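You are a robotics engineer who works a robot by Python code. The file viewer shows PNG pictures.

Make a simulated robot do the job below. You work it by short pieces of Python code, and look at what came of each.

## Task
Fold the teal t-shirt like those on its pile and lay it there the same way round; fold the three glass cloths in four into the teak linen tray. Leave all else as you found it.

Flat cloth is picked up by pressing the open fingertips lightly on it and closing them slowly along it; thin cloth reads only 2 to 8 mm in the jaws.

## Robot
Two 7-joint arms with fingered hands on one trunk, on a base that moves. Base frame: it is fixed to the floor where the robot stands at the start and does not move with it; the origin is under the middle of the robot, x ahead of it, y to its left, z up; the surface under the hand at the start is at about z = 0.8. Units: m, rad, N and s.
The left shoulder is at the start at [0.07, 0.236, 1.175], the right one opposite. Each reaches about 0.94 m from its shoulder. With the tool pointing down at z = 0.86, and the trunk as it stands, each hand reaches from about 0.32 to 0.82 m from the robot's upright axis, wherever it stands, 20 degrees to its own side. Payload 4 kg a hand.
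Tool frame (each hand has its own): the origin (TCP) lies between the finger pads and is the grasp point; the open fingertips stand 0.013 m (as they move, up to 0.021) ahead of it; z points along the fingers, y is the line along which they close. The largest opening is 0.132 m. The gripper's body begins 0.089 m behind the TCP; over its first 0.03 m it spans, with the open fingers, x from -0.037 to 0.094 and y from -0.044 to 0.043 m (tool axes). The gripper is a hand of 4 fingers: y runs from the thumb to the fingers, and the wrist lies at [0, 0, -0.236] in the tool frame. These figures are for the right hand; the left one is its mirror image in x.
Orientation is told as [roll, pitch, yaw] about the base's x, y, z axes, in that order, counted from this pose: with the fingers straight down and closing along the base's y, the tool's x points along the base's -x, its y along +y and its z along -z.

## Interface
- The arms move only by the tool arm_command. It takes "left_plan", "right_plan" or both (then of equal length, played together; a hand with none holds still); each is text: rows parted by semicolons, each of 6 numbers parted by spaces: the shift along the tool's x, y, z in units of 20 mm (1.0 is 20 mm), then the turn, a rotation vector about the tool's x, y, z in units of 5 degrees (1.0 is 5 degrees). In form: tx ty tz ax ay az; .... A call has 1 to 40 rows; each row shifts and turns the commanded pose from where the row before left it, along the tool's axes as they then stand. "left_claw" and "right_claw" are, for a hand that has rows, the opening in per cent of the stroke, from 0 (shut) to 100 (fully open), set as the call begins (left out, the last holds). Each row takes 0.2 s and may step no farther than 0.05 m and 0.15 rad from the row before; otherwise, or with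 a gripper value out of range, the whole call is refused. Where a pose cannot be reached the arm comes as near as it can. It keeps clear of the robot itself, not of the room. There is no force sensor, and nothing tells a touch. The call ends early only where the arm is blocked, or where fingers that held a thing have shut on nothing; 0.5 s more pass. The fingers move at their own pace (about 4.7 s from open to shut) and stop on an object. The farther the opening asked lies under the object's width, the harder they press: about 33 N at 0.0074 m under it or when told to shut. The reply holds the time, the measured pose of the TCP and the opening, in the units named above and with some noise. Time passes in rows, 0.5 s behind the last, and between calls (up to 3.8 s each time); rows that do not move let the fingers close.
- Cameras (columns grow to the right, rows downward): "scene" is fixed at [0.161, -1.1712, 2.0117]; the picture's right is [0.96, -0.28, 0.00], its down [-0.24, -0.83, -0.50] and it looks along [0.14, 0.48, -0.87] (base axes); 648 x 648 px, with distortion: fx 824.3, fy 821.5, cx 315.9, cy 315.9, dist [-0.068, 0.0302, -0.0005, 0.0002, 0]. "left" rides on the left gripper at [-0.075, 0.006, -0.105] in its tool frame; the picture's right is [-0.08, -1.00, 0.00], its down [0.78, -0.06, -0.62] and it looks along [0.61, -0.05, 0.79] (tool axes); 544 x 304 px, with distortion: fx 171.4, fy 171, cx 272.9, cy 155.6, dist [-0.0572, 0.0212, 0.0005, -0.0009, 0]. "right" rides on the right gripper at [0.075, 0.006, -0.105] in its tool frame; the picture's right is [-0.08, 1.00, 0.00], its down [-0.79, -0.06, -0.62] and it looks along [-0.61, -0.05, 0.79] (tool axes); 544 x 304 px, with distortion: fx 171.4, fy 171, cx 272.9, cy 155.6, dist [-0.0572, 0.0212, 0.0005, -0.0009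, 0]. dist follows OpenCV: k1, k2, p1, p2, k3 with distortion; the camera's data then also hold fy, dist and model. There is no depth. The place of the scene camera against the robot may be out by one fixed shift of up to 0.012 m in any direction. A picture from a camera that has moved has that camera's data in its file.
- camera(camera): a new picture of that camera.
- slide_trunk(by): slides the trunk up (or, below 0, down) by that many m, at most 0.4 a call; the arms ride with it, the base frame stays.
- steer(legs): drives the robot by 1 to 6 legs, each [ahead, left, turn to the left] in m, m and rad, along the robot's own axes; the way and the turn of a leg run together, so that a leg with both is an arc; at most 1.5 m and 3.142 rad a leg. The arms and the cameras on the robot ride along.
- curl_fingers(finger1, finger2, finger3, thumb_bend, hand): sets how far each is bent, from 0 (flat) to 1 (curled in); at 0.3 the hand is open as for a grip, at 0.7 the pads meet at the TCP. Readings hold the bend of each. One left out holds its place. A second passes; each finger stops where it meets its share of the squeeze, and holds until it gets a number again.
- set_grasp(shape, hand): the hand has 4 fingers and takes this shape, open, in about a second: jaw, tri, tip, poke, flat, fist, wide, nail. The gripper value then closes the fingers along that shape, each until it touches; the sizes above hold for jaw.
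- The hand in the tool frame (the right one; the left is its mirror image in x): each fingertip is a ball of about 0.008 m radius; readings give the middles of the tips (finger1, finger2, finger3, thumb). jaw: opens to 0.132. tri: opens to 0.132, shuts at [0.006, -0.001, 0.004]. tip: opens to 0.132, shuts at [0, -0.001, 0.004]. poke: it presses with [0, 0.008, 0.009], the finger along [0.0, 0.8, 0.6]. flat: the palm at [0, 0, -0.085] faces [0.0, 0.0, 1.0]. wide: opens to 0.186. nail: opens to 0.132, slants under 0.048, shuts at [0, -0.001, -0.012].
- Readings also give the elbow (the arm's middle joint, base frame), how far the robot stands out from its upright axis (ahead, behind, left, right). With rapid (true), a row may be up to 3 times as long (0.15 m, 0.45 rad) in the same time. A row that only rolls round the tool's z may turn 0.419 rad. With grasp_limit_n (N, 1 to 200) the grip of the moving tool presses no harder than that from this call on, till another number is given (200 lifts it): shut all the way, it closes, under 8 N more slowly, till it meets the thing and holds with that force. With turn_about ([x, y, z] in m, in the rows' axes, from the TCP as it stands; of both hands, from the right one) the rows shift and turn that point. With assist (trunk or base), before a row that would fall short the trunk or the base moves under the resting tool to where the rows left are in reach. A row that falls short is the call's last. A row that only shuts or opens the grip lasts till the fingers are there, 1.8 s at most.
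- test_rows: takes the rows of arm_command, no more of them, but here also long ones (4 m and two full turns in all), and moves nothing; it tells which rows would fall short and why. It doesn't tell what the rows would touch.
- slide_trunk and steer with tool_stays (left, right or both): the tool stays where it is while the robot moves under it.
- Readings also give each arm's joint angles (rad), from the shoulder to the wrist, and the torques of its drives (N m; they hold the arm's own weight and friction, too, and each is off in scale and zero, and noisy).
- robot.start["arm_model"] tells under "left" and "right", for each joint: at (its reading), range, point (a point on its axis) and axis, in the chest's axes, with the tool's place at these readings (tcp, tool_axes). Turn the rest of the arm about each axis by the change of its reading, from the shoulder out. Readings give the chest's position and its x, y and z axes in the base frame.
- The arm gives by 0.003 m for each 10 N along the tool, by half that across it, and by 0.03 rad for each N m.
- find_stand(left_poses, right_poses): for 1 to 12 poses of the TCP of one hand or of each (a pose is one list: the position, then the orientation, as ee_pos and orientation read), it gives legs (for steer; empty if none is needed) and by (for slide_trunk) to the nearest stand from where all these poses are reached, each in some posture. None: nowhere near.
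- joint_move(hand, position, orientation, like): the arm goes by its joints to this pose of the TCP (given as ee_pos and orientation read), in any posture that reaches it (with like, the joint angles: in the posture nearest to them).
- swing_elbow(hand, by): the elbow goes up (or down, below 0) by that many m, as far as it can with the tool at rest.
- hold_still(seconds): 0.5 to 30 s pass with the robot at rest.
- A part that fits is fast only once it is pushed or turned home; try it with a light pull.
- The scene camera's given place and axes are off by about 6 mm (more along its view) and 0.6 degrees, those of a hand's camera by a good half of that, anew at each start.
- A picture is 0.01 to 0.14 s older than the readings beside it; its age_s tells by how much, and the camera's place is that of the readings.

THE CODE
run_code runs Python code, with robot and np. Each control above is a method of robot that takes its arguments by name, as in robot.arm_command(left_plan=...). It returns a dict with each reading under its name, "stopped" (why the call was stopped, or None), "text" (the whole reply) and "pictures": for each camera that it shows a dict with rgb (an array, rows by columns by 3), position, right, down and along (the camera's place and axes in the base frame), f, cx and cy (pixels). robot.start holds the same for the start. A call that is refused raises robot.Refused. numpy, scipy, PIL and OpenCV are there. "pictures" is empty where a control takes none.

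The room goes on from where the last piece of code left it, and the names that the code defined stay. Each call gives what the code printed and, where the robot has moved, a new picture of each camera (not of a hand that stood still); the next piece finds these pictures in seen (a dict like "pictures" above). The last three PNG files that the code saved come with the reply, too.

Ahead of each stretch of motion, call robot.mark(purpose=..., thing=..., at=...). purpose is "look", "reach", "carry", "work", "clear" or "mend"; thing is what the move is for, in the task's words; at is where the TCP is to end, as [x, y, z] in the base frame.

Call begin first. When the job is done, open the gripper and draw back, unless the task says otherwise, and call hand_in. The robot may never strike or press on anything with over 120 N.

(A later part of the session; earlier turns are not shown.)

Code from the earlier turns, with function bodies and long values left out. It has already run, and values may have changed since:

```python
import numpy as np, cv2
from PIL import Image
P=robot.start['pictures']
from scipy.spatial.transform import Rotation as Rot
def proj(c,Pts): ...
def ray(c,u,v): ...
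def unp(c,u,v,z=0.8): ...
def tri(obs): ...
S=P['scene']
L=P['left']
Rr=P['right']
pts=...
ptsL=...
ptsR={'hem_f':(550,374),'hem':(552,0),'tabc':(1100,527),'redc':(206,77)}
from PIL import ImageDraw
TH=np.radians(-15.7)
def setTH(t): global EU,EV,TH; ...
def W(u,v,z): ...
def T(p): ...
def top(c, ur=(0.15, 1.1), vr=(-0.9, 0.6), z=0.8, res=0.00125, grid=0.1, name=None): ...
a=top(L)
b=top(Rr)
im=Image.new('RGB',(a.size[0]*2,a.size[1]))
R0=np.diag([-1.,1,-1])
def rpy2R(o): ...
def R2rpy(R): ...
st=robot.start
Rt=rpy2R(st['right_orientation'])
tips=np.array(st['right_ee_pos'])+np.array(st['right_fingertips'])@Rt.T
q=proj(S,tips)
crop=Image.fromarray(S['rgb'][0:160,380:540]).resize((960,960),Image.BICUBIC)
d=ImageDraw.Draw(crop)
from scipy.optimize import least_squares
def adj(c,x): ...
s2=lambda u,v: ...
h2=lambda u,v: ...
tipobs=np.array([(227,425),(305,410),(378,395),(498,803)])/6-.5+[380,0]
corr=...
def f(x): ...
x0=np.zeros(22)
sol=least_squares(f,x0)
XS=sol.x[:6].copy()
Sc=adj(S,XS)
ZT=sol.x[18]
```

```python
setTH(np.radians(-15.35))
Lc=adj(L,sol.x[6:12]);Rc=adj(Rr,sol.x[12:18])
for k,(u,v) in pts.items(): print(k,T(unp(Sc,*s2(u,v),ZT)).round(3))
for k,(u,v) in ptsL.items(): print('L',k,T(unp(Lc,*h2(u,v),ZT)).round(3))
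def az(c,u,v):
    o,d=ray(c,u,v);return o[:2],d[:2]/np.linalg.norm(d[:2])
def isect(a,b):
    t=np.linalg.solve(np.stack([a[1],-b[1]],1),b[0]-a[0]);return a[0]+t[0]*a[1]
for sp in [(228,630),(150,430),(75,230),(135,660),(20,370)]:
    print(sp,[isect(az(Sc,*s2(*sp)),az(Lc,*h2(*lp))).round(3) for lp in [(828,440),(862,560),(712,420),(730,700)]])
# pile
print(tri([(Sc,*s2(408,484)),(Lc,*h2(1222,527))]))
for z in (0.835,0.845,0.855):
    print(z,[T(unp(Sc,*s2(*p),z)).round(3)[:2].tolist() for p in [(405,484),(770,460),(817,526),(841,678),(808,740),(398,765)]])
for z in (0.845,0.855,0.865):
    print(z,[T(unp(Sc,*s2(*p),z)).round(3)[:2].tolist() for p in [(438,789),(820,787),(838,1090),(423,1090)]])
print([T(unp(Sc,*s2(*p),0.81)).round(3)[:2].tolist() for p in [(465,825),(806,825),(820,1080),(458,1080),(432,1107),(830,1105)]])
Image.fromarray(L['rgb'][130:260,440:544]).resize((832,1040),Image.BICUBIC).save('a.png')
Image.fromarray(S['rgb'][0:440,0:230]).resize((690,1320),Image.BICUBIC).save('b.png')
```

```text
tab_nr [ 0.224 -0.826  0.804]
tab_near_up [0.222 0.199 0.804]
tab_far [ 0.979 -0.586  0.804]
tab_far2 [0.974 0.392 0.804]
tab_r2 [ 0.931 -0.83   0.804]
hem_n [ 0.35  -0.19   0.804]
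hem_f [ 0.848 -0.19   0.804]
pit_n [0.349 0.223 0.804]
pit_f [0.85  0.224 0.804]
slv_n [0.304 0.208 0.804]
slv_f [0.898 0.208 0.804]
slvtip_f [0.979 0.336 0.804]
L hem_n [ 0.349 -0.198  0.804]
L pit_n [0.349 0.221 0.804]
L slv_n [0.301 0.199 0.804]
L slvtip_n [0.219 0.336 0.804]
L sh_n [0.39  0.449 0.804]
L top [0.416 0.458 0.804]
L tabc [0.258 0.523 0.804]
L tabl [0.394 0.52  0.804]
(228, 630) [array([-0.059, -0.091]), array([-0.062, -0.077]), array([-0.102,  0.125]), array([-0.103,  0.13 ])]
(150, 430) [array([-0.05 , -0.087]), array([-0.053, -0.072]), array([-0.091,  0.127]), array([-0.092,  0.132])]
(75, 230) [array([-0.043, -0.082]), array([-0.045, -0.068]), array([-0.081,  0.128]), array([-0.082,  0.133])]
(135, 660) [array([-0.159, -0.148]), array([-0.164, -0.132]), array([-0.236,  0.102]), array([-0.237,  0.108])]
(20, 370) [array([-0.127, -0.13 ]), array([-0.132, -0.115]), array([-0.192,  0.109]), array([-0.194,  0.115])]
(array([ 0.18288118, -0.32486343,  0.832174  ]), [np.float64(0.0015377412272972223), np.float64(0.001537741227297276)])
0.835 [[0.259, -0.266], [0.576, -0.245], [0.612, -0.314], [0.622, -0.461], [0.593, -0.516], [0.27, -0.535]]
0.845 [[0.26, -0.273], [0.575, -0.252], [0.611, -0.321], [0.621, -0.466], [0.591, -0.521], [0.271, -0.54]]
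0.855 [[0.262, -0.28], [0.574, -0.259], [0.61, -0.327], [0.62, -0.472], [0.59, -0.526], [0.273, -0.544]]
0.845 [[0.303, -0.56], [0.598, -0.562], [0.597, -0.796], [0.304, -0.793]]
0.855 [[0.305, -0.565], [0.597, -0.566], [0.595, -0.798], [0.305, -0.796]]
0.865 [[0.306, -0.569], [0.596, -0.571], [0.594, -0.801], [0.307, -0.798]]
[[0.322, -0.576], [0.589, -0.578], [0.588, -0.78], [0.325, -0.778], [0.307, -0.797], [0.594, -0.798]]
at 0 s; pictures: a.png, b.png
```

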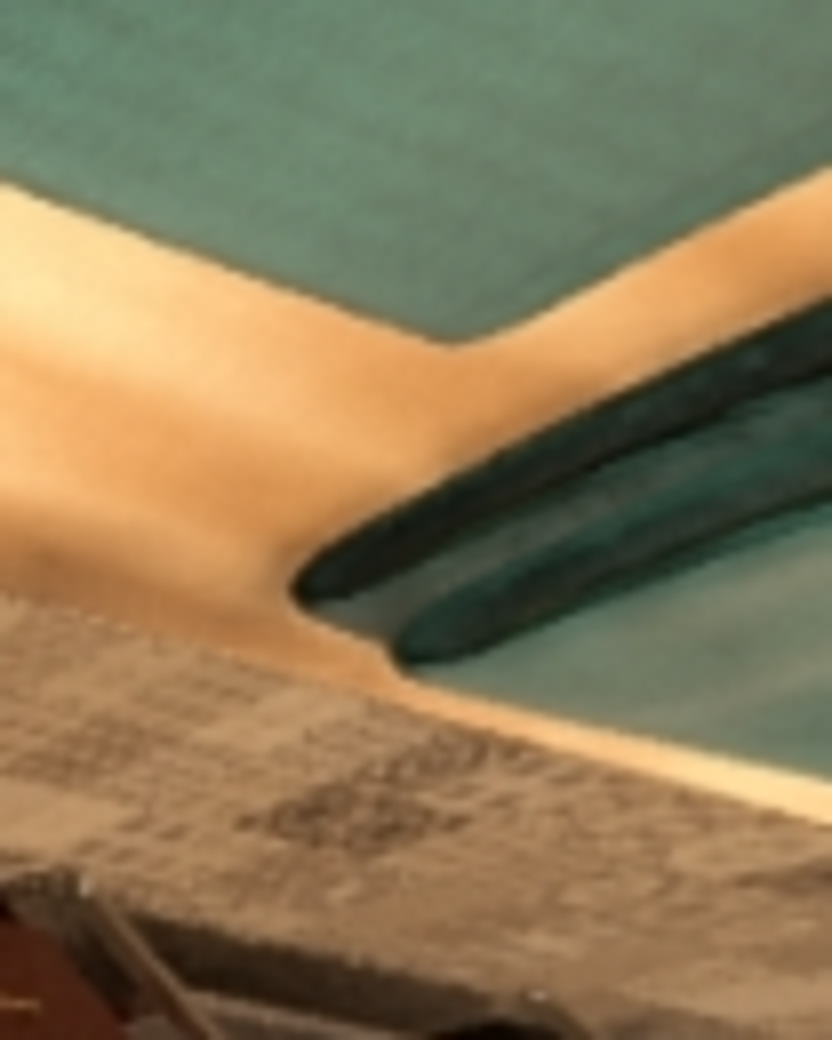

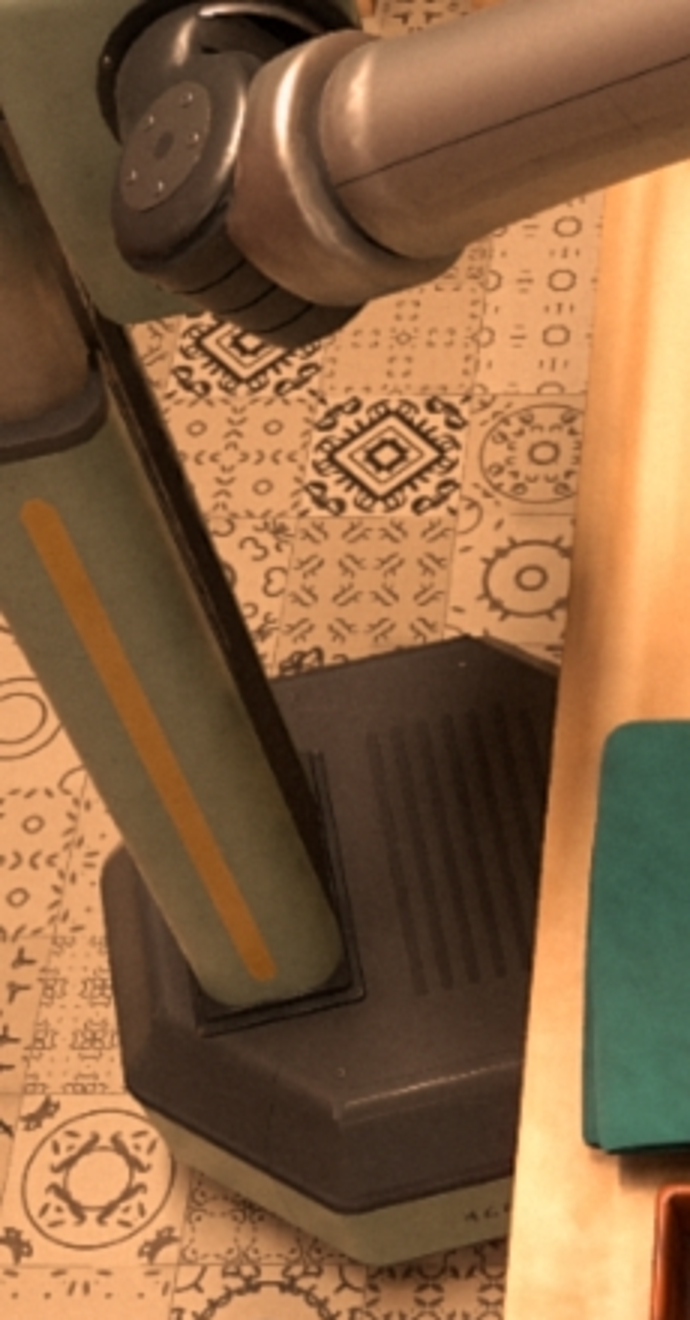

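```python
AM=robot.start['arm_model']
def fk(h,q):
    m=AM[h];R=np.eye(3);t=np.zeros(3);pts=[];axs=[]
    for i in range(7):
        p=R@np.array(m['point'][i])+t;a=R@np.array(m['axis'][i]);a/=np.linalg.norm(a)
        pts.append(p);axs.append(a)
        Ri=Rot.from_rotvec(a*(q[i]-m['at'][i])).as_matrix()
        R=Ri@R;t=Ri@(t-p)+p
    return R@np.array(m['tcp'])+t,R@np.array(m['tool_axes']).T,np.array(pts),np.array(axs)
def ik(h,p,R,q0,it=80):
    lo,hi=np.array(AM[h]['range']).T;q=np.array(q0,float);lo=lo+.03;hi=hi-.03
    for i in range(it):
        pp,RR,pt,ax=fk(h,q)
        e=np.r_[p-pp,0.3*Rot.from_matrix(R@RR.T).as_rotvec()]
        if np.linalg.norm(e)<3e-4: break
        J=np.vstack([np.cross(ax,pp-pt).T,0.3*ax.T])
        w=np.ones(7)
        for k in range(3):
            Jw=J*w;dq=w*(Jw.T@np.linalg.solve(Jw@Jw.T+1e-3*np.eye(6),e))
            bad=((q<=lo+1e-6)&(dq<0))|((q>=hi-1e-6)&(dq>0))
            if not bad.any(): break
            w[bad]=0
        dq*=min(1,0.3/max(1e-9,abs(dq).max()))
        q=np.clip(q+dq,lo,hi)
    return q,np.linalg.norm(e)
def Rz(a): return Rot.from_euler('z',a).as_matrix()
def ori(yaw,tilt=0,tdir=0):
    "table frame: yaw deg; fingers lean by tilt deg toward azimuth tdir (0=+u, 90=+v). returns base-frame R"
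    a=np.radians(tdir);ax=np.array([np.sin(a),-np.cos(a),0])
    return Rz(TH)@Rot.from_rotvec(ax*np.radians(tilt)).as_matrix()@Rz(np.radians(yaw))@R0
def reach(h,uvz,R,stand,q0=None,zc=1.175):
    Rb=Rz(TH+np.radians(stand[2]));o=W(stand[0],stand[1],zc)
    if q0 is None: q0=cur[h+'_joint angles']
    q,e=ik(h,Rb.T@(W(*uvz)-o),Rb.T@R,q0)
    el=T(Rb@fk(h,q)[2][3]+o)
    return q,e,el
cur=robot.start
def show(h,seq,stand,zc=1.175,q0=None):
    q=q0
    for uvz,o in seq:
        q,e,el=reach(h,uvz,ori(*o),stand,q,zc);print(h[0],uvz,o,'err %.3f'%e,q.round(2),'elb',el.round(2))
    return q
for stand in [(-0.03,0.07,0),(0.0,0.0,15)]:
    print(stand)
    show('left',[((.3,.32,.9),(50,)),((.26,.32,.82),(90,)),((.465,.32,1.0),(90,)),((.67,.32,.83),(90,)),((.67,.32,.83),(90,40,180))],stand)
    show('right',[((.5,-.175,.9),(50,)),((.365,-.175,.82),(90,)),((.565,-.175,.83),(90,40,180))],stand)
stand=(0.19,0.07,0);print(stand)
show('left',[((.7,.32,.9),(50,)),((.94,.32,.82),(90,)),((.735,.32,1.0),(90,)),((.53,.32,.83),(90,40,0))],stand)
show('right',[((.7,-.175,.9),(50,)),((.835,-.175,.82),(90,)),((.635,-.175,.83),(90,40,0))],stand)
for p,z in [((478,1285),0),((1075,1280),0),((410,1160),0.72),((1230,1160),0.72)]: print(T(unp(Sc,*s2(*p),z)).round(3))
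for p,z in [((160,385*2/1),0.2),((315,425),0.28),((225,750),0.28),((68,585),.28),((245,845),0.1)]: print(unp(Sc,*s2(*p),z).round(3))
```

```text
(-0.03, 0.07, 0)
l (0.3, 0.32, 0.9) (50,) err 0.011 [ 1.97  1.03 -1.88  2.48 -1.44  0.17 -0.84] elb [0.23 0.59 1.25]
l (0.26, 0.32, 0.82) (90,) err 0.023 [ 1.57  1.06 -1.8   2.48 -1.44 -0.13 -0.16] elb [0.23 0.59 1.17]
l (0.465, 0.32, 1.0) (90,) err 0.000 [ 2.21  0.76 -2.03  1.89 -1.44  0.44 -0.51] elb [0.26 0.52 1.33]
l (0.67, 0.32, 0.83) (90,) err 0.000 [ 1.7   0.2  -2.31  0.71 -1.17  0.62 -0.98] elb [0.38 0.35 1.2 ]
l (0.67, 0.32, 0.83) (90, 40, 180) err 0.150 [ 1.66  0.07 -2.54  0.58 -1.42  1.11 -1.16] elb [0.38 0.31 1.18]
r (0.5, -0.175, 0.9) (50,) err 0.000 [ 2.16  0.61 -2.35  1.81 -1.06  0.37  0.23] elb [ 0.29 -0.35  1.32]
r (0.365, -0.175, 0.82) (90,) err 0.000 [ 2.14  0.74 -2.48  2.26 -0.93  0.03 -0.23] elb [ 0.28 -0.39  1.3 ]
r (0.565, -0.175, 0.83) (90, 40, 180) err 0.077 [ 1.72  0.14 -2.54  0.85 -1.44  1.05 -1.11] elb [ 0.38 -0.2   1.2 ]
(0.0, 0.0, 15)
l (0.3, 0.32, 0.9) (50,) err 0.000 [ 2.21  0.86 -2.2   2.39 -1.19  0.19 -1.09] elb [0.14 0.54 1.31]
l (0.26, 0.32, 0.82) (90,) err 0.000 [ 2.01  0.89 -2.3   2.45 -1.12 -0.1  -0.4 ] elb [0.15 0.55 1.26]
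l (0.465, 0.32, 1.0) (90,) err 0.000 [ 2.24  0.53 -2.13  1.75 -1.28  0.53 -0.7 ] elb [0.21 0.46 1.36]
l (0.67, 0.32, 0.83) (90,) err 0.011 [ 1.63 -0.12 -2.54  0.42 -1.07  0.88 -1.07] elb [0.35 0.28 1.17]
l (0.67, 0.32, 0.83) (90, 40, 180) err 0.176 [ 1.62 -0.16 -2.54  0.46 -1.44  1.12 -1.34] elb [0.35 0.26 1.17]
r (0.5, -0.175, 0.9) (50,) err 0.000 [ 2.28  0.91 -2.37  2.14 -1.18  0.24  0.49] elb [ 0.37 -0.41  1.31]
r (0.365, -0.175, 0.82) (90,) err 0.009 [ 1.59  1.11 -1.8   2.48 -1.44 -0.14  0.05] elb [ 0.38 -0.45  1.17]
r (0.565, -0.175, 0.83) (90, 40, 180) err 0.024 [ 1.76  0.39 -2.54  1.05 -1.44  1.07 -0.97] elb [ 0.47 -0.24  1.21]
(0.19, 0.07, 0)
l (0.7, 0.32, 0.9) (50,) err 0.000 [ 2.1   0.71 -2.22  1.88 -1.19  0.3  -1.18] elb [0.51 0.51 1.3 ]
l (0.94, 0.32, 0.82) (90,) err 0.020 [ 1.6   0.05 -2.54  0.38 -1.05  0.86 -0.98] elb [0.6  0.3  1.16]
l (0.735, 0.32, 1.0) (90,) err 0.000 [ 2.16  0.66 -2.05  1.67 -1.44  0.45 -0.64] elb [0.51 0.5  1.33]
l (0.53, 0.32, 0.83) (90, 40, 0) err 0.077 [ 1.58  0.53 -2.54  2.48 -1.44 -1.41  0.66] elb [0.57 0.46 1.15]
r (0.7, -0.175, 0.9) (50,) err 0.000 [ 2.18  0.65 -2.34  1.89 -1.08  0.34  0.27] elb [ 0.51 -0.36  1.33]
r (0.835, -0.175, 0.82) (90,) err 0.000 [ 1.91  0.32 -2.51  1.24 -0.86  0.55 -0.6 ] elb [ 0.58 -0.26  1.26]
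r (0.635, -0.175, 0.83) (90, 40, 0) err 0.005 [ 1.98  0.89 -2.54  2.48 -0.72 -0.97 -0.35] elb [ 0.48 -0.43  1.25]
[ 0.268 -0.811  0.   ]
[ 0.958 -0.813  0.   ]
[ 0.28  -0.816  0.72 ]
[ 0.91  -0.824  0.72 ]
[-0.182 -0.202  0.2  ]
[0.096 0.197 0.28 ]
[-0.09 -0.24  0.28]
[-0.244  0.04   0.28 ]
[-0.112 -0.281  0.1  ]
at 0 s; pictures: none, as the robot has not moved
```

```python
rng=np.random.default_rng(0)
def best(h,p,R,seeds):
    b=(None,9)
    for q0 in seeds:
        q,e=ik(h,p,R,q0,60)
        if e<b[1]: b=(q,e)
        if e<1e-3: break
    return b
seeds=[[2.2,.7,-2.2,2.0,-1.2,.3,-.5],[1.8,.3,-2.4,1.0,-1.0,.6,-.8],[2.0,1.0,-2.3,2.4,-1.0,0,0]]
xs=np.arange(0.1,0.84,0.02)
for zc in (1.075,1.175,1.275):
    print('chest',zc,' x from 0.10 by 0.02')
    for y in np.arange(0.7,-0.31,-0.1):
        s=''.join('#' if best('left',np.array([x,y,0.82-zc]),Rz(np.pi/2)@R0,seeds)[1]<1.5e-3 else '.' for x in xs)
        i=[x for x,c in zip(xs,s) if c=='#']
        print('%5.2f'%y,s,(round(min(i),2),round(max(i),2)) if i else '')
```

```text
chest 1.075  x from 0.10 by 0.02
 0.70 #######....###....###................ (np.float64(0.1), np.float64(0.5))
 0.60 ########....#.....########........... (np.float64(0.1), np.float64(0.6))
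 0.50 ...#..............##########......... (np.float64(0.16), np.float64(0.64))
 0.40 ...............###############....... (np.float64(0.4), np.float64(0.68))
 0.30 ............###################...... (np.float64(0.34), np.float64(0.7))
 0.20 .............##################...... (np.float64(0.36), np.float64(0.7))
 0.10 ...........####################...... (np.float64(0.32), np.float64(0.7))
 0.00 ......########################....... (np.float64(0.22), np.float64(0.68))
-0.10 ..########################........... (np.float64(0.14), np.float64(0.6))
-0.20 ...........######.................... (np.float64(0.32), np.float64(0.42))
-0.30 ..................................... 
chest 1.175  x from 0.10 by 0.02
 0.70 ######################............... (np.float64(0.1), np.float64(0.52))
 0.60 ##########################........... (np.float64(0.1), np.float64(0.6))
 0.50 #############.###############........ (np.float64(0.1), np.float64(0.66))
 0.40 ........##.####################...... (np.float64(0.26), np.float64(0.7))
 0.30 ...........####################...... (np.float64(0.32), np.float64(0.7))
 0.20 ...........#####################..... (np.float64(0.32), np.float64(0.72))
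 0.10 ..........#####################...... (np.float64(0.3), np.float64(0.7))
 0.00 ....##########################....... (np.float64(0.18), np.float64(0.68))
-0.10 ....######################........... (np.float64(0.18), np.float64(0.6))
-0.20 .............###..................... (np.float64(0.36), np.float64(0.4))
-0.30 ..................................... 
chest 1.275  x from 0.10 by 0.02
 0.70 ######################............... (np.float64(0.1), np.float64(0.52))
 0.60 ##########################........... (np.float64(0.1), np.float64(0.6))
 0.50 ############################......... (np.float64(0.1), np.float64(0.64))
 0.40 ..############################....... (np.float64(0.14), np.float64(0.68))
 0.30 .......########################...... (np.float64(0.24), np.float64(0.7))
 0.20 .......########################...... (np.float64(0.24), np.float64(0.7))
 0.10 ....##########################....... (np.float64(0.18), np.float64(0.68))
 0.00 #############################........ (np.float64(0.1), np.float64(0.66))
-0.10 ...######################............ (np.float64(0.16), np.float64(0.58))
-0.20 ..................................... 
-0.30 .....................................
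at 0 s; pictures: none, as the robot has not moved
```

```python
def uz(c,u,v):
    o,d=ray(c,u,v);o=T(o);d=T(d);return o[[0,2]],d[[0,2]]/np.linalg.norm(d[[0,2]])
for sp in [(1150,0),(1296,620),(1243,60)]:
    print(sp,[isect(uz(Sc,*s2(*sp)),uz(Rc,*h2(*rp))).round(3) for rp in [(240,502),(700,547),(1300,603),(215,522),(700,575),(700,605)]])
for stand,zc in [((-0.06,0.08,-12),1.25),((-0.01,0.07,0),1.25)]:
    print(stand)
    show('left',[((.3,.3,.9),(70,)),((.263,.302,.82),(122,)),((.465,.302,1.0),(90,)),((.667,.302,.83),(58,))],stand,zc)
    show('right',[((.5,-.175,.9),(50,)),((.37,-.165,.82),(90,)),((.56,-.165,.83),(90,))],stand,zc)
stand=(0.19,0.06,-12);print(stand)
for zc in (1.2,1.25):
    show('left',[((.7,.3,.9),(58,)),((.937,.302,.82),(58,)),((.735,.302,1.0),(90,)),((.533,.302,.83),(122,))],stand,zc)
    show('right',[((.7,-.165,.9),(90,)),((.83,-.165,.82),(90,)),((.64,-.165,.83),(90,))],stand,zc)
```

```text
(1150, 0) [array([0.988, 0.884]), array([0.993, 0.874]), array([0.997, 0.865]), array([0.974, 0.913]), array([0.973, 0.916]), array([0.956, 0.953])]
(1296, 620) [array([0.979, 0.889]), array([0.983, 0.88 ]), array([0.988, 0.871]), array([0.966, 0.918]), array([0.964, 0.921]), array([0.948, 0.957])]
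(1243, 60) [array([1.105, 0.812]), array([1.112, 0.799]), array([1.119, 0.786]), array([1.083, 0.853]), array([1.081, 0.857]), array([1.054, 0.906])]
(-0.06, 0.08, -12)
l (0.3, 0.3, 0.9) (70,) err 0.008 [ 1.64  1.22 -1.83  2.48 -1.44 -0.12 -0.46] elb [0.26 0.57 1.25]
l (0.263, 0.302, 0.82) (122,) err 0.000 [ 1.41  1.21 -1.95  2.47 -1.27 -0.44  0.41] elb [0.26 0.57 1.22]
l (0.465, 0.302, 1.0) (90,) err 0.000 [ 2.09  1.01 -2.05  1.98 -1.44  0.23 -0.43] elb [0.3  0.53 1.34]
l (0.667, 0.302, 0.83) (58,) err 0.000 [ 1.61  0.45 -2.28  0.81 -1.05  0.49 -1.44] elb [0.4  0.36 1.24]
r (0.5, -0.175, 0.9) (50,) err 0.000 [ 1.92  0.23 -2.35  1.42 -0.92  0.44  0.12] elb [ 0.27 -0.29  1.35]
r (0.37, -0.165, 0.82) (90,) err 0.000 [ 1.91  0.32 -2.49  1.88 -0.72  0.1  -0.33] elb [ 0.25 -0.32  1.34]
r (0.56, -0.165, 0.83) (90,) err 0.000 [ 1.73  0.   -2.54  1.01 -0.75  0.6  -0.59] elb [ 0.3  -0.22  1.28]
(-0.01, 0.07, 0)
l (0.3, 0.3, 0.9) (70,) err 0.010 [ 1.61  0.97 -1.8   2.48 -1.44 -0.12 -0.42] elb [0.28 0.58 1.25]
l (0.263, 0.302, 0.82) (122,) err 0.000 [ 1.38  0.98 -1.91  2.48 -1.33 -0.45  0.45] elb [0.27 0.58 1.2 ]
l (0.465, 0.302, 1.0) (90,) err 0.000 [ 1.96  0.8  -1.88  1.99 -1.44  0.23 -0.41] elb [0.3  0.53 1.34]
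l (0.667, 0.302, 0.83) (58,) err 0.000 [ 1.58  0.25 -2.17  0.8  -1.12  0.41 -1.49] elb [0.4  0.37 1.24]
r (0.5, -0.175, 0.9) (50,) err 0.000 [ 2.03  0.63 -2.38  1.85 -0.97  0.22  0.27] elb [ 0.33 -0.35  1.36]
r (0.37, -0.165, 0.82) (90,) err 0.000 [ 1.93  0.66 -2.52  2.2  -0.82 -0.15 -0.23] elb [ 0.33 -0.37  1.33]
r (0.56, -0.165, 0.83) (90,) err 0.000 [ 1.85  0.44 -2.46  1.54 -0.81  0.28 -0.48] elb [ 0.37 -0.3   1.32]
(0.19, 0.06, -12)
l (0.7, 0.3, 0.9) (58,) err 0.000 [ 2.17  1.02 -2.32  2.04 -1.24  0.17 -0.98] elb [0.54 0.52 1.3 ]
l (0.937, 0.302, 0.82) (58,) err 0.000 [ 1.68  0.41 -2.45  0.74 -1.02  0.66 -1.45] elb [0.65 0.33 1.21]
l (0.735, 0.302, 1.0) (90,) err 0.000 [ 2.3   0.96 -2.21  1.89 -1.44  0.37 -0.54] elb [0.53 0.5  1.33]
l (0.533, 0.302, 0.83) (122,) err 0.012 [ 1.45  1.32 -1.71  2.48 -1.44 -0.2   0.35] elb [0.48 0.57 1.18]
r (0.7, -0.165, 0.9) (90,) err 0.000 [ 2.1   0.25 -2.36  1.7  -0.88  0.44 -0.39] elb [ 0.49 -0.31  1.36]
r (0.83, -0.165, 0.82) (90,) err 0.000 [ 1.76 -0.06 -2.53  0.92 -0.81  0.7  -0.61] elb [ 0.55 -0.22  1.24]
r (0.64, -0.165, 0.83) (90,) err 0.000 [ 1.98  0.34 -2.35  1.88 -0.86  0.2  -0.32] elb [ 0.49 -0.34  1.32]
l (0.7, 0.3, 0.9) (58,) err 0.000 [ 2.06  1.   -2.35  2.01 -1.14  0.08 -0.99] elb [0.55 0.51 1.33]
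l (0.937, 0.302, 0.82) (58,) err 0.000 [ 1.57  0.37 -2.47  0.64 -0.93  0.68 -1.42] elb [0.65 0.31 1.23]
l (0.735, 0.302, 1.0) (90,) err 0.000 [ 2.1   1.01 -2.08  1.9  -1.43  0.24 -0.53] elb [0.54 0.51 1.34]
l (0.533, 0.302, 0.83) (122,) err 0.000 [ 1.74  1.23 -2.27  2.44 -1.16 -0.36  0.31] elb [0.51 0.56 1.25]
r (0.7, -0.165, 0.9) (90,) err 0.000 [ 2.01  0.23 -2.39  1.66 -0.83  0.36 -0.39] elb [ 0.51 -0.31  1.38]
r (0.83, -0.165, 0.82) (90,) err 0.000 [ 1.64 -0.09 -2.54  0.81 -0.8   0.67 -0.64] elb [ 0.55 -0.21  1.25]
r (0.64, -0.165, 0.83) (90,) err 0.000 [ 1.85  0.33 -2.35  1.81 -0.85  0.11 -0.36] elb [ 0.51 -0.34  1.32]
at 0 s; pictures: none, as the robot has not moved
```

```python
from scipy.interpolate import PchipInterpolator, CubicSpline
from scipy.spatial.transform import Slerp
HS=('left','right');cmd={};log=[]
def meas(h,r=None):
    r=r or cur;return np.array(r[h+'_ee_pos']),rpy2R(r[h+'_orientation'])
def sync(hs=HS):
    for h in hs: cmd[h]=meas(h)
def standnow():
    x,y,a=cur['robot x, y, heading'];t=T([x,y,0]);return (t[0],t[1],np.degrees(a-TH))
def rep(r=None):
    r=r or cur
    print('t',r['t'],'stopped',r['stopped'],'stand',np.round(standnow(),3),'chest z',r['chest position'][2])
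    for h in HS:
        p,R=meas(h,r);e=T(p-cmd[h][0])*1000;er=np.degrees(np.linalg.norm(Rot.from_matrix(R@cmd[h][1].T).as_rotvec()))
        print(' ',h,T(p).round(4),'err mm',e.round(1),'deg %.1f'%er,'w',r[h+'_width'],'q',np.round(r[h+'_joint angles'],2))
def torows(h,poses):
    p,R=cmd[h];out=[]
    for pn,Rn in poses:
        t=R.T@(pn-p)/0.02;w=np.degrees(Rot.from_matrix(R.T@Rn).as_rotvec())/5
        out.append(' '.join('%.4f'%x for x in np.r_[t,w]));p,R=pn,Rn
    return '; '.join(out)
def plan(wp,v=0.2,w=0.6,acc=0.35,vend=0.03,hold=0,pre=0):
    "wp: {hand:[(uvz,R),...]} -> synchronised row poses"
    hs=list(wp);n=len(wp[hs[0]])
    Pp={h:np.array([cmd[h][0]]+[W(*a) for a,_ in wp[h]]) for h in hs}
    RR={h:Rot.from_matrix(np.array([cmd[h][1]]+[b for _,b in wp[h]])) for h in hs}
    d=np.max([np.maximum(np.linalg.norm(np.diff(Pp[h],axis=0),axis=1),(RR[h][1:]*RR[h][:-1].inv()).magnitude()*v/w) for h in hs],0)+1e-5
    s=np.r_[0,np.cumsum(d)]
    fp={h:PchipInterpolator(s,Pp[h]) for h in hs};fr={h:Slerp(s,RR[h]) for h in hs}
    ss=np.linspace(0,s[-1],600);ss[-1]=s[-1]
    dl=np.max([np.maximum(np.linalg.norm(np.diff(fp[h](ss),axis=0),axis=1),(fr[h](ss[1:])*fr[h](ss[:-1]).inv()).magnitude()*v/w) for h in hs],0)+1e-9
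    l=np.r_[0,np.cumsum(dl)];lm=(l[1:]+l[:-1])/2
    vel=np.minimum(v,np.minimum(np.sqrt(0.03**2+2*acc*lm),np.sqrt(vend**2+acc*(l[-1]-lm))))
    t=np.r_[0,np.cumsum(dl/vel)];N=max(1,int(np.ceil(t[-1]/0.2)))
    sk=np.minimum(np.interp(np.linspace(0,t[-1],N+1)[1:],t,ss),s[-1])
    out={h:[cmd[h]]*pre+[(fp[h](x),fr[h](x).as_matrix()) for x in sk] for h in hs}
    for h in hs: out[h]+= [out[h][-1]]*hold
    return out
def test(pl):
    r=robot.test_rows(**{h+'_plan':torows(h,pl[h][:40]) for h in pl});print(len(next(iter(pl.values()))),'rows:',r['text'][:900]);return r
def run(pl,claw=None,quiet=False,**kw):
    global cur
    N=len(next(iter(pl.values())))
    for i in range(0,N,40):
        a={h+'_plan':torows(h,pl[h][i:i+40]) for h in pl}
        if claw and i==0:
            for h in claw: a[h+'_claw']=float(np.clip(claw[h]/0.132*100,0,100))
        r=robot.arm_command(**a,**kw);cur=r;log.append(r)
        for h in pl: cmd[h]=pl[h][min(i+40,N)-1]
        if r['stopped']: print(r['text'][:700]);break
    if not quiet: rep()
    return r
def drive(u,v,hd,**kw):
    global cur
    x,y,a=cur['robot x, y, heading'];tgt=W(u,v,0)[:2];da=TH+np.radians(hd)-a
    d=Rz(-a)[:2,:2]@(tgt-[x,y])
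    if abs(da)>1e-4:
        A=np.array([[np.sin(da),-(1-np.cos(da))],[1-np.cos(da),np.sin(da)]])/da;d=np.linalg.solve(A,d)
    r=robot.steer(legs=[[float(d[0]),float(d[1]),float(da)]],**kw);cur=r;log.append(r);sync();rep();return r
def trunk(by,**kw):
    global cur
    r=robot.slide_trunk(by=by,**kw);cur=r;log.append(r);sync();rep();return r
def mark(purpose,thing,uvz): robot.mark(purpose=purpose,thing=thing,at=[float(x) for x in W(*uvz)])
def cam(n):
    c=robot.camera(camera=n)['pictures'][n]
    return adj(c,XS) if n=='scene' else c
def big(c,name,k=2.5,box=None):
    a=c['rgb'] if box is None else c['rgb'][box[1]:box[3],box[0]:box[2]]
    im=Image.fromarray(a).resize((int(a.shape[1]*k),int(a.shape[0]*k)),Image.BICUBIC)
    if name: im.save(name)
    return im
sync()
mark('reach','teal t-shirt',(0.263,0.302,0.82))
r=drive(-0.035,0.075,-8);print(r['text'][:300])
r=trunk(0.08,tool_stays='both')
```

```text
t 2.0 stopped None stand [-0.04   0.072 -7.683] chest z 1.1753
  left [0.4176 0.2351 0.9637] err mm [0. 0. 0.] deg 0.0 w 0.132 q [ 2.33  0.78 -2.17  2.22 -1.24  0.4  -1.8 ]
  right [ 0.5377 -0.2898  1.0166] err mm [0. 0. 0.] deg 0.0 w 0.132 q [ 2.22  0.49 -2.3   1.34 -1.32  0.64  0.72]
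t: 2.0
left_ee_pos: [0.4649, 0.1162, 0.9637]
left_orientation: [-0.004, 0.002, -0.414]
left_width: 0.132
left_shape: jaw
left_bend: [0.3, 0.3, 0.3, 0.3]
left_fingertips: [[-0.0232, 0.0739, 0.0043], [0.0001, 0.0743, 0.0047], [0.0226, 0.0732, 0.0053], [-0.0001, -0.0756, 0.0037]]
left_joint angles: [2.
t 3.9 stopped None stand [-0.04   0.072 -7.683] chest z 1.2529
  left [0.4171 0.2355 0.9637] err mm [0. 0. 0.] deg 0.0 w 0.132 q [ 2.17  0.77 -2.24  2.22 -1.13  0.2  -1.79]
  right [ 0.5375 -0.2897  1.016 ] err mm [0. 0. 0.] deg 0.0 w 0.132 q [ 2.1   0.54 -2.29  1.41 -1.21  0.51  0.8 ]
at 4 s; pictures: scene, right, left
```

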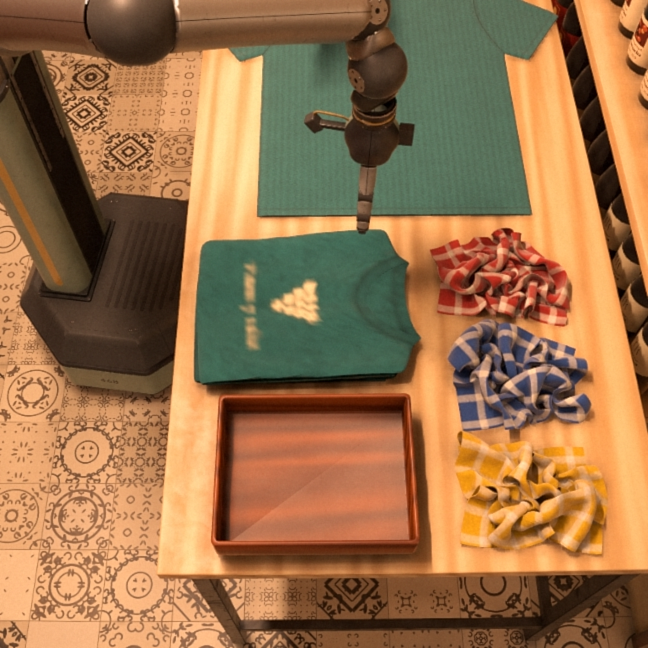

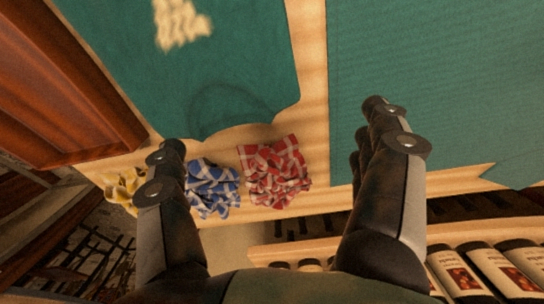

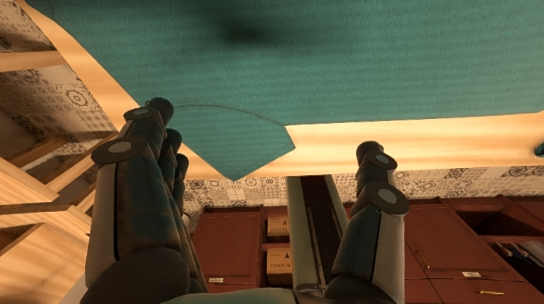

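```python
def side(ims,name):
    im=Image.new('RGB',(sum(i.size[0] for i in ims),max(i.size[1] for i in ims)));x=0
    for i in ims: im.paste(i,(x,0));x+=i.size[0]
    im.save(name)
PIC=[('start',P),('p1',dict(seen))]
side([top(seen['left'],ur=(.18,.6),vr=(-.3,.55),z=0.803,res=0.0008,grid=.05),top(seen['right'],ur=(.4,1.05),vr=(-.6,.25),z=0.803,res=0.0008,grid=.05)],'a.png')
big(seen['right'],'b.png')
S1=adj(seen['scene'],XS)
p,R=meas('right');print(proj(S1,p+np.array(cur['right_fingertips'])@R.T))
big(S1,'c.png',6,(300,130,420,250))
pl=plan({'left':[((.285,.295,.90),ori(85)),((.263,.302,.845),ori(122))],'right':[((.39,-.18,.91),ori(65)),((.372,-.160,.845),ori(90))]})
test(pl);
```

```text
[[358.65730726 148.49495938]
 [373.47147534 150.08991041]
 [387.56478297 151.54811576]
 [364.25259984 226.68227387]]
23 rows: left hand would fall short: row 10, 11, 12, 13, 15 (row 10: joint 4, 5 at its end (1 is at the shoulder); short by 0.005 m and 0.052 rad; the last pose is in reach with the trunk moved by 0.05 m; with assist the robot looks for a place from which the rows are in reach)
left fingertips at the last pose, as now bent (base frame): [[0.256, 0.223, 0.84], [0.263, 0.2, 0.84], [0.269, 0.178, 0.84], [0.406, 0.243, 0.842]]
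right fingertips at the last pose, as now bent (base frame): [[0.238, -0.255, 0.841], [0.244, -0.233, 0.841], [0.25, -0.211, 0.841], [0.388, -0.272, 0.842]]
at 4 s; pictures: scene, a.png, b.png, c.png
```

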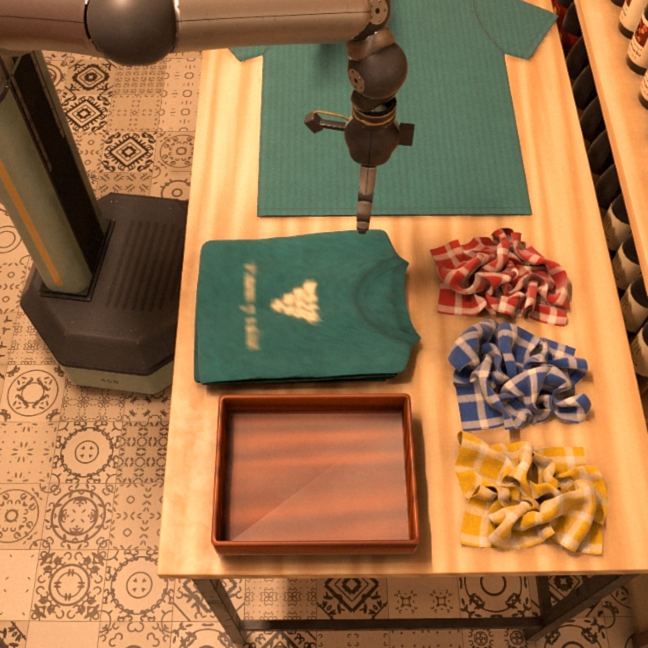

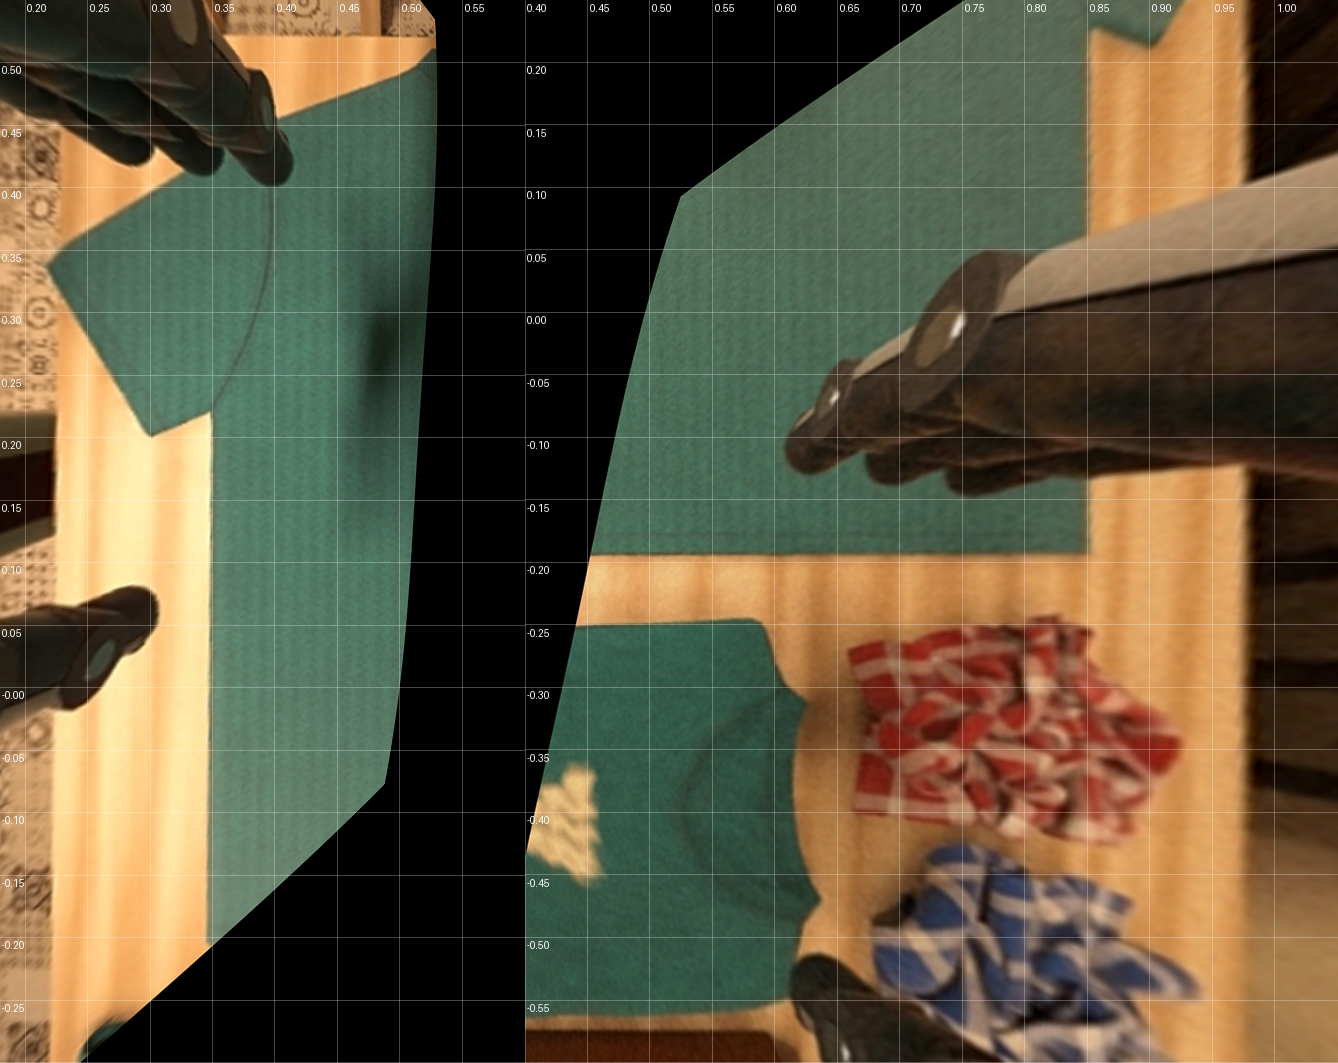

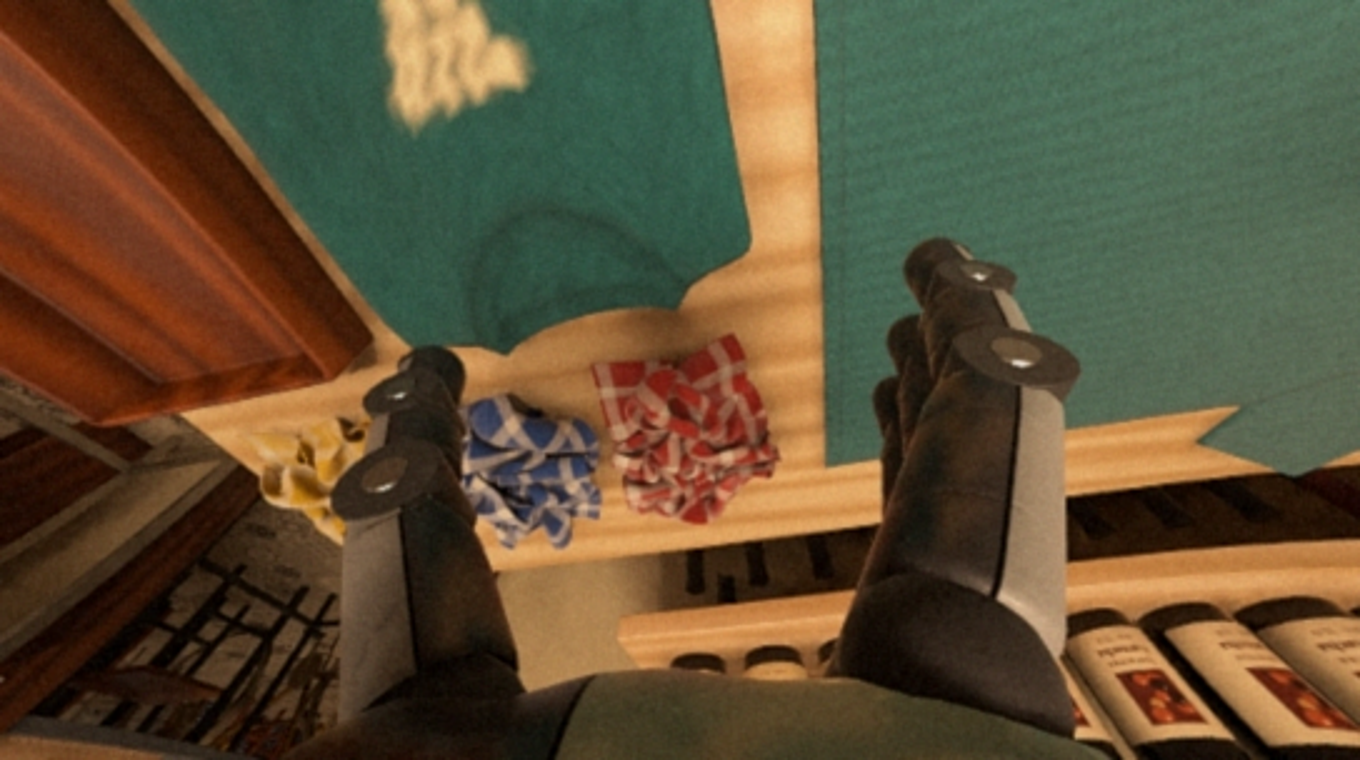

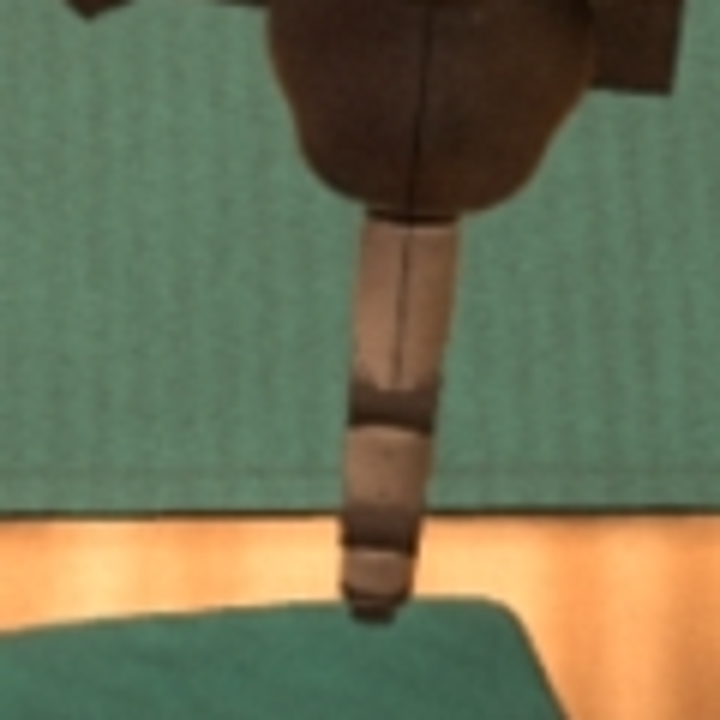

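```python
def testwp(wp):
    r=robot.test_rows(**{h+'_plan':torows(h,[(W(*a),b) for a,b in wp[h]]) for h in wp});print('\n'.join(l for l in r['text'].split('\n') if 'fingertips' not in l)[:700])
for u0,z0 in [(.263,.83),(.263,.82),(.27,.83)]:
    pl=plan({'left':[((.33,.28,.87),ori(85)),((u0,.302,z0),ori(122))],'right':[((.39,-.18,.91),ori(65)),((.372,-.160,z0),ori(90))]})
    test(pl);
testwp({'left':[((.33,.28,.87),ori(85)),((.263,.302,.83),ori(122)),((.263,.302,.82),ori(122)),((.29,.302,.87),ori(118)),((.35,.302,.93),ori(110)),((.465,.302,1.0),ori(90)),((.6,.302,.92),ori(70)),((.667,.302,.83),ori(58)),((.68,.302,.87),ori(58))]})
```

```text
23 rows: every row is in reach
left fingertips at the last pose, as now bent (base frame): [[0.256, 0.222, 0.825], [0.263, 0.2, 0.825], [0.269, 0.178, 0.825], [0.406, 0.243, 0.827]]
right fingertips at the last pose, as now bent (base frame): [[0.238, -0.255, 0.826], [0.244, -0.233, 0.826], [0.25, -0.211, 0.826], [0.388, -0.272, 0.827]]
23 rows: every row is in reach
left fingertips at the last pose, as now bent (base frame): [[0.256, 0.222, 0.815], [0.263, 0.2, 0.815], [0.269, 0.178, 0.815], [0.406, 0.243, 0.816]]
right fingertips at the last pose, as now bent (base frame): [[0.238, -0.255, 0.816], [0.244, -0.233, 0.816], [0.25, -0.211, 0.816], [0.388, -0.272, 0.817]]
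23 rows: every row is in reach
left fingertips at the last pose, as now bent (base frame): [[0.263, 0.221, 0.825], [0.27, 0.199, 0.825], [0.276, 0.177, 0.825], [0.413, 0.242, 0.827]]
right fingertips at the last pose, as now bent (base frame): [[0.238, -0.255, 0.826], [0.244, -0.233, 0.826], [0.25, -0.211, 0.826], [0.388, -0.272, 0.827]]
left hand would fall short: row 4 (row 4: joint 4, 5 at its end (1 is at the shoulder); short by 0.01 m and 0.017 rad; another posture of the arm reaches the last pose; with assist the robot looks for a place from which the rows are in reach)
at 4 s; pictures: scene
```

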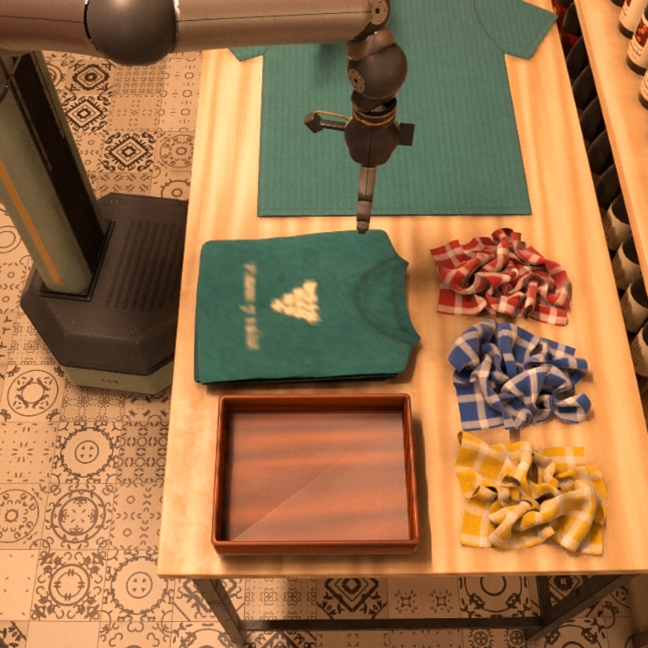

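```python
mark('reach','teal t-shirt',(0.265,0.300,0.833))
pl=plan({'left':[((.33,.28,.872),ori(85)),((.265,.300,.833),ori(122))],'right':[((.40,-.185,.91),ori(65)),((.372,-.160,.833),ori(90))]})
r=run(pl,claw={'left':.036,'right':.036})
def info(r=None):
    r=r or cur
    for h in HS:
        p,R=meas(h,r);tp=np.array([T(x) for x in p+np.array(r[h+'_fingertips'])@R.T])
        print(h,'bend',r[h+'_bend'],'tips(tool)',r[h+'_fingertips'],'\n   tips(uvz)',tp.round(4).tolist(),'\n   tq',r[h+'_joint torques'])
info()
```

```text
t 9.8 stopped None stand [-0.04   0.072 -7.683] chest z 1.2549
  left [0.2665 0.3009 0.8313] err mm [ 1.5  0.9 -1.7] deg 0.1 w 0.0365 q [ 1.12  1.16 -1.59  2.52 -1.46 -0.46  0.45]
  right [ 0.3704 -0.16    0.834 ] err mm [-1.6  0.   1. ] deg 0.3 w 0.0362 q [ 1.76  0.59 -2.2   2.03 -1.04 -0.07 -0.34]
left bend [0.59, 0.59, 0.59, 0.59] tips(tool) [[-0.0232, 0.026, 0.0048], [0.0001, 0.0262, 0.0049], [0.0229, 0.0251, 0.0045], [-0.0002, -0.0281, 0.0038]] 
   tips(uvz) [[0.2321, 0.3068, 0.8265], [0.2443, 0.2869, 0.8263], [0.2573, 0.2682, 0.8267], [0.2902, 0.316, 0.8276]] 
   tq [9.92, 3.09, 5.56, 2.57, 0.05, 0.16, -0.09]
right bend [0.6, 0.6, 0.6, 0.59] tips(tool) [[0.0229, 0.0254, 0.0049], [-0.0005, 0.0246, 0.0054], [-0.0232, 0.0252, 0.0049], [-0.0004, -0.0272, 0.0026]] 
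   tips(uvz) [[0.3449, -0.1829, 0.8293], [0.3457, -0.1595, 0.8287], [0.3452, -0.1368, 0.8292], [0.3975, -0.1596, 0.8313]] 
   tq [14.59, -2.04, 6.7, -0.57, -0.07, -0.06, -0.11]
at 10 s; pictures: scene, right, left
```

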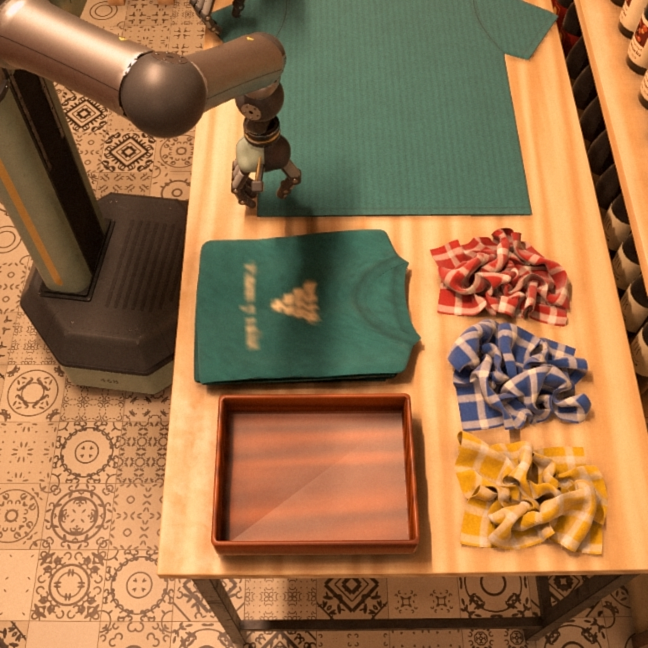

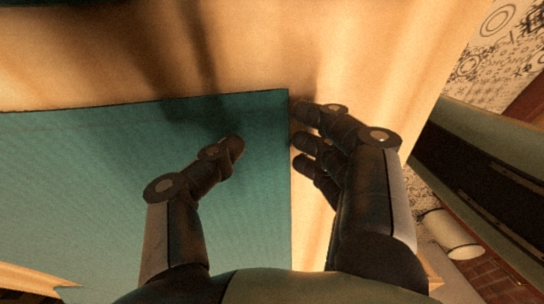

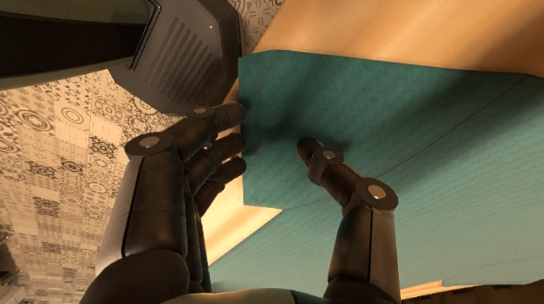

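```python
PIC.append(('hover1',dict(seen)))
c=seen['right'];print(T(unp(c,288.5,88.5,0.803)),T(unp(c,292,270,0.803)))
c=seen['left'];print([T(unp(c,*p,0.803)).round(3) for p in [(238,57),(243,203),(283,208)]])
def line(h,uvz,R=None,n=3):
    p0,R0_=cmd[h];p1=W(*uvz);R=R0_ if R is None else R
    sl=Slerp([0,1],Rot.from_matrix([R0_,R]))
    return [(p0+(p1-p0)*s,sl(s).as_matrix()) for s in np.sin(np.linspace(0,np.pi/2,n+1)[1:])]
mark('reach','teal t-shirt',(0.265,0.300,0.814))
r=run({'left':line('left',(.265,.300,.814),n=4),'right':line('right',(.373,-.161,.813),n=4)})
info()
```

```text
[ 0.35629437 -0.19270907  0.803     ] [0.35632884 0.19552967 0.803     ]
[array([0.214, 0.333, 0.803]), array([0.299, 0.193, 0.803]), array([0.347, 0.215, 0.803])]
t 11.1 stopped None stand [-0.04   0.072 -7.683] chest z 1.2546
  left [0.2656 0.3006 0.816 ] err mm [0.6 0.6 2. ] deg 0.1 w 0.037 q [ 1.2   1.15 -1.74  2.48 -1.36 -0.5   0.41]
  right [ 0.3729 -0.1608  0.8184] err mm [-0.1  0.2  5.4] deg 0.5 w 0.0365 q [ 1.68  0.61 -2.14  2.   -1.07 -0.13 -0.37]
left bend [0.59, 0.59, 0.59, 0.59] tips(tool) [[-0.0232, 0.026, 0.0048], [0.0001, 0.0262, 0.0049], [0.0229, 0.0251, 0.0045], [-0.0002, -0.0281, 0.0038]] 
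   tips(uvz) [[0.2313, 0.3065, 0.8112], [0.2434, 0.2867, 0.8111], [0.2564, 0.2679, 0.8115], [0.2893, 0.3157, 0.8122]] 
   tq [8.84, 2.82, 4.99, 1.2, 0.14, 0.13, -0.18]
right bend [0.6, 0.6, 0.6, 0.59] tips(tool) [[0.0229, 0.0254, 0.0049], [-0.0005, 0.0246, 0.0054], [-0.0232, 0.0252, 0.0049], [-0.0005, -0.0263, 0.0035]] 
   tips(uvz) [[0.3474, -0.1837, 0.8134], [0.3483, -0.1603, 0.8128], [0.3478, -0.1376, 0.8132], [0.3992, -0.1604, 0.8151]] 
   tq [10.56, -2.3, 5.5, -0.55, 0.42, 0.21, -0.16]
at 11 s; pictures: scene, right, left
```

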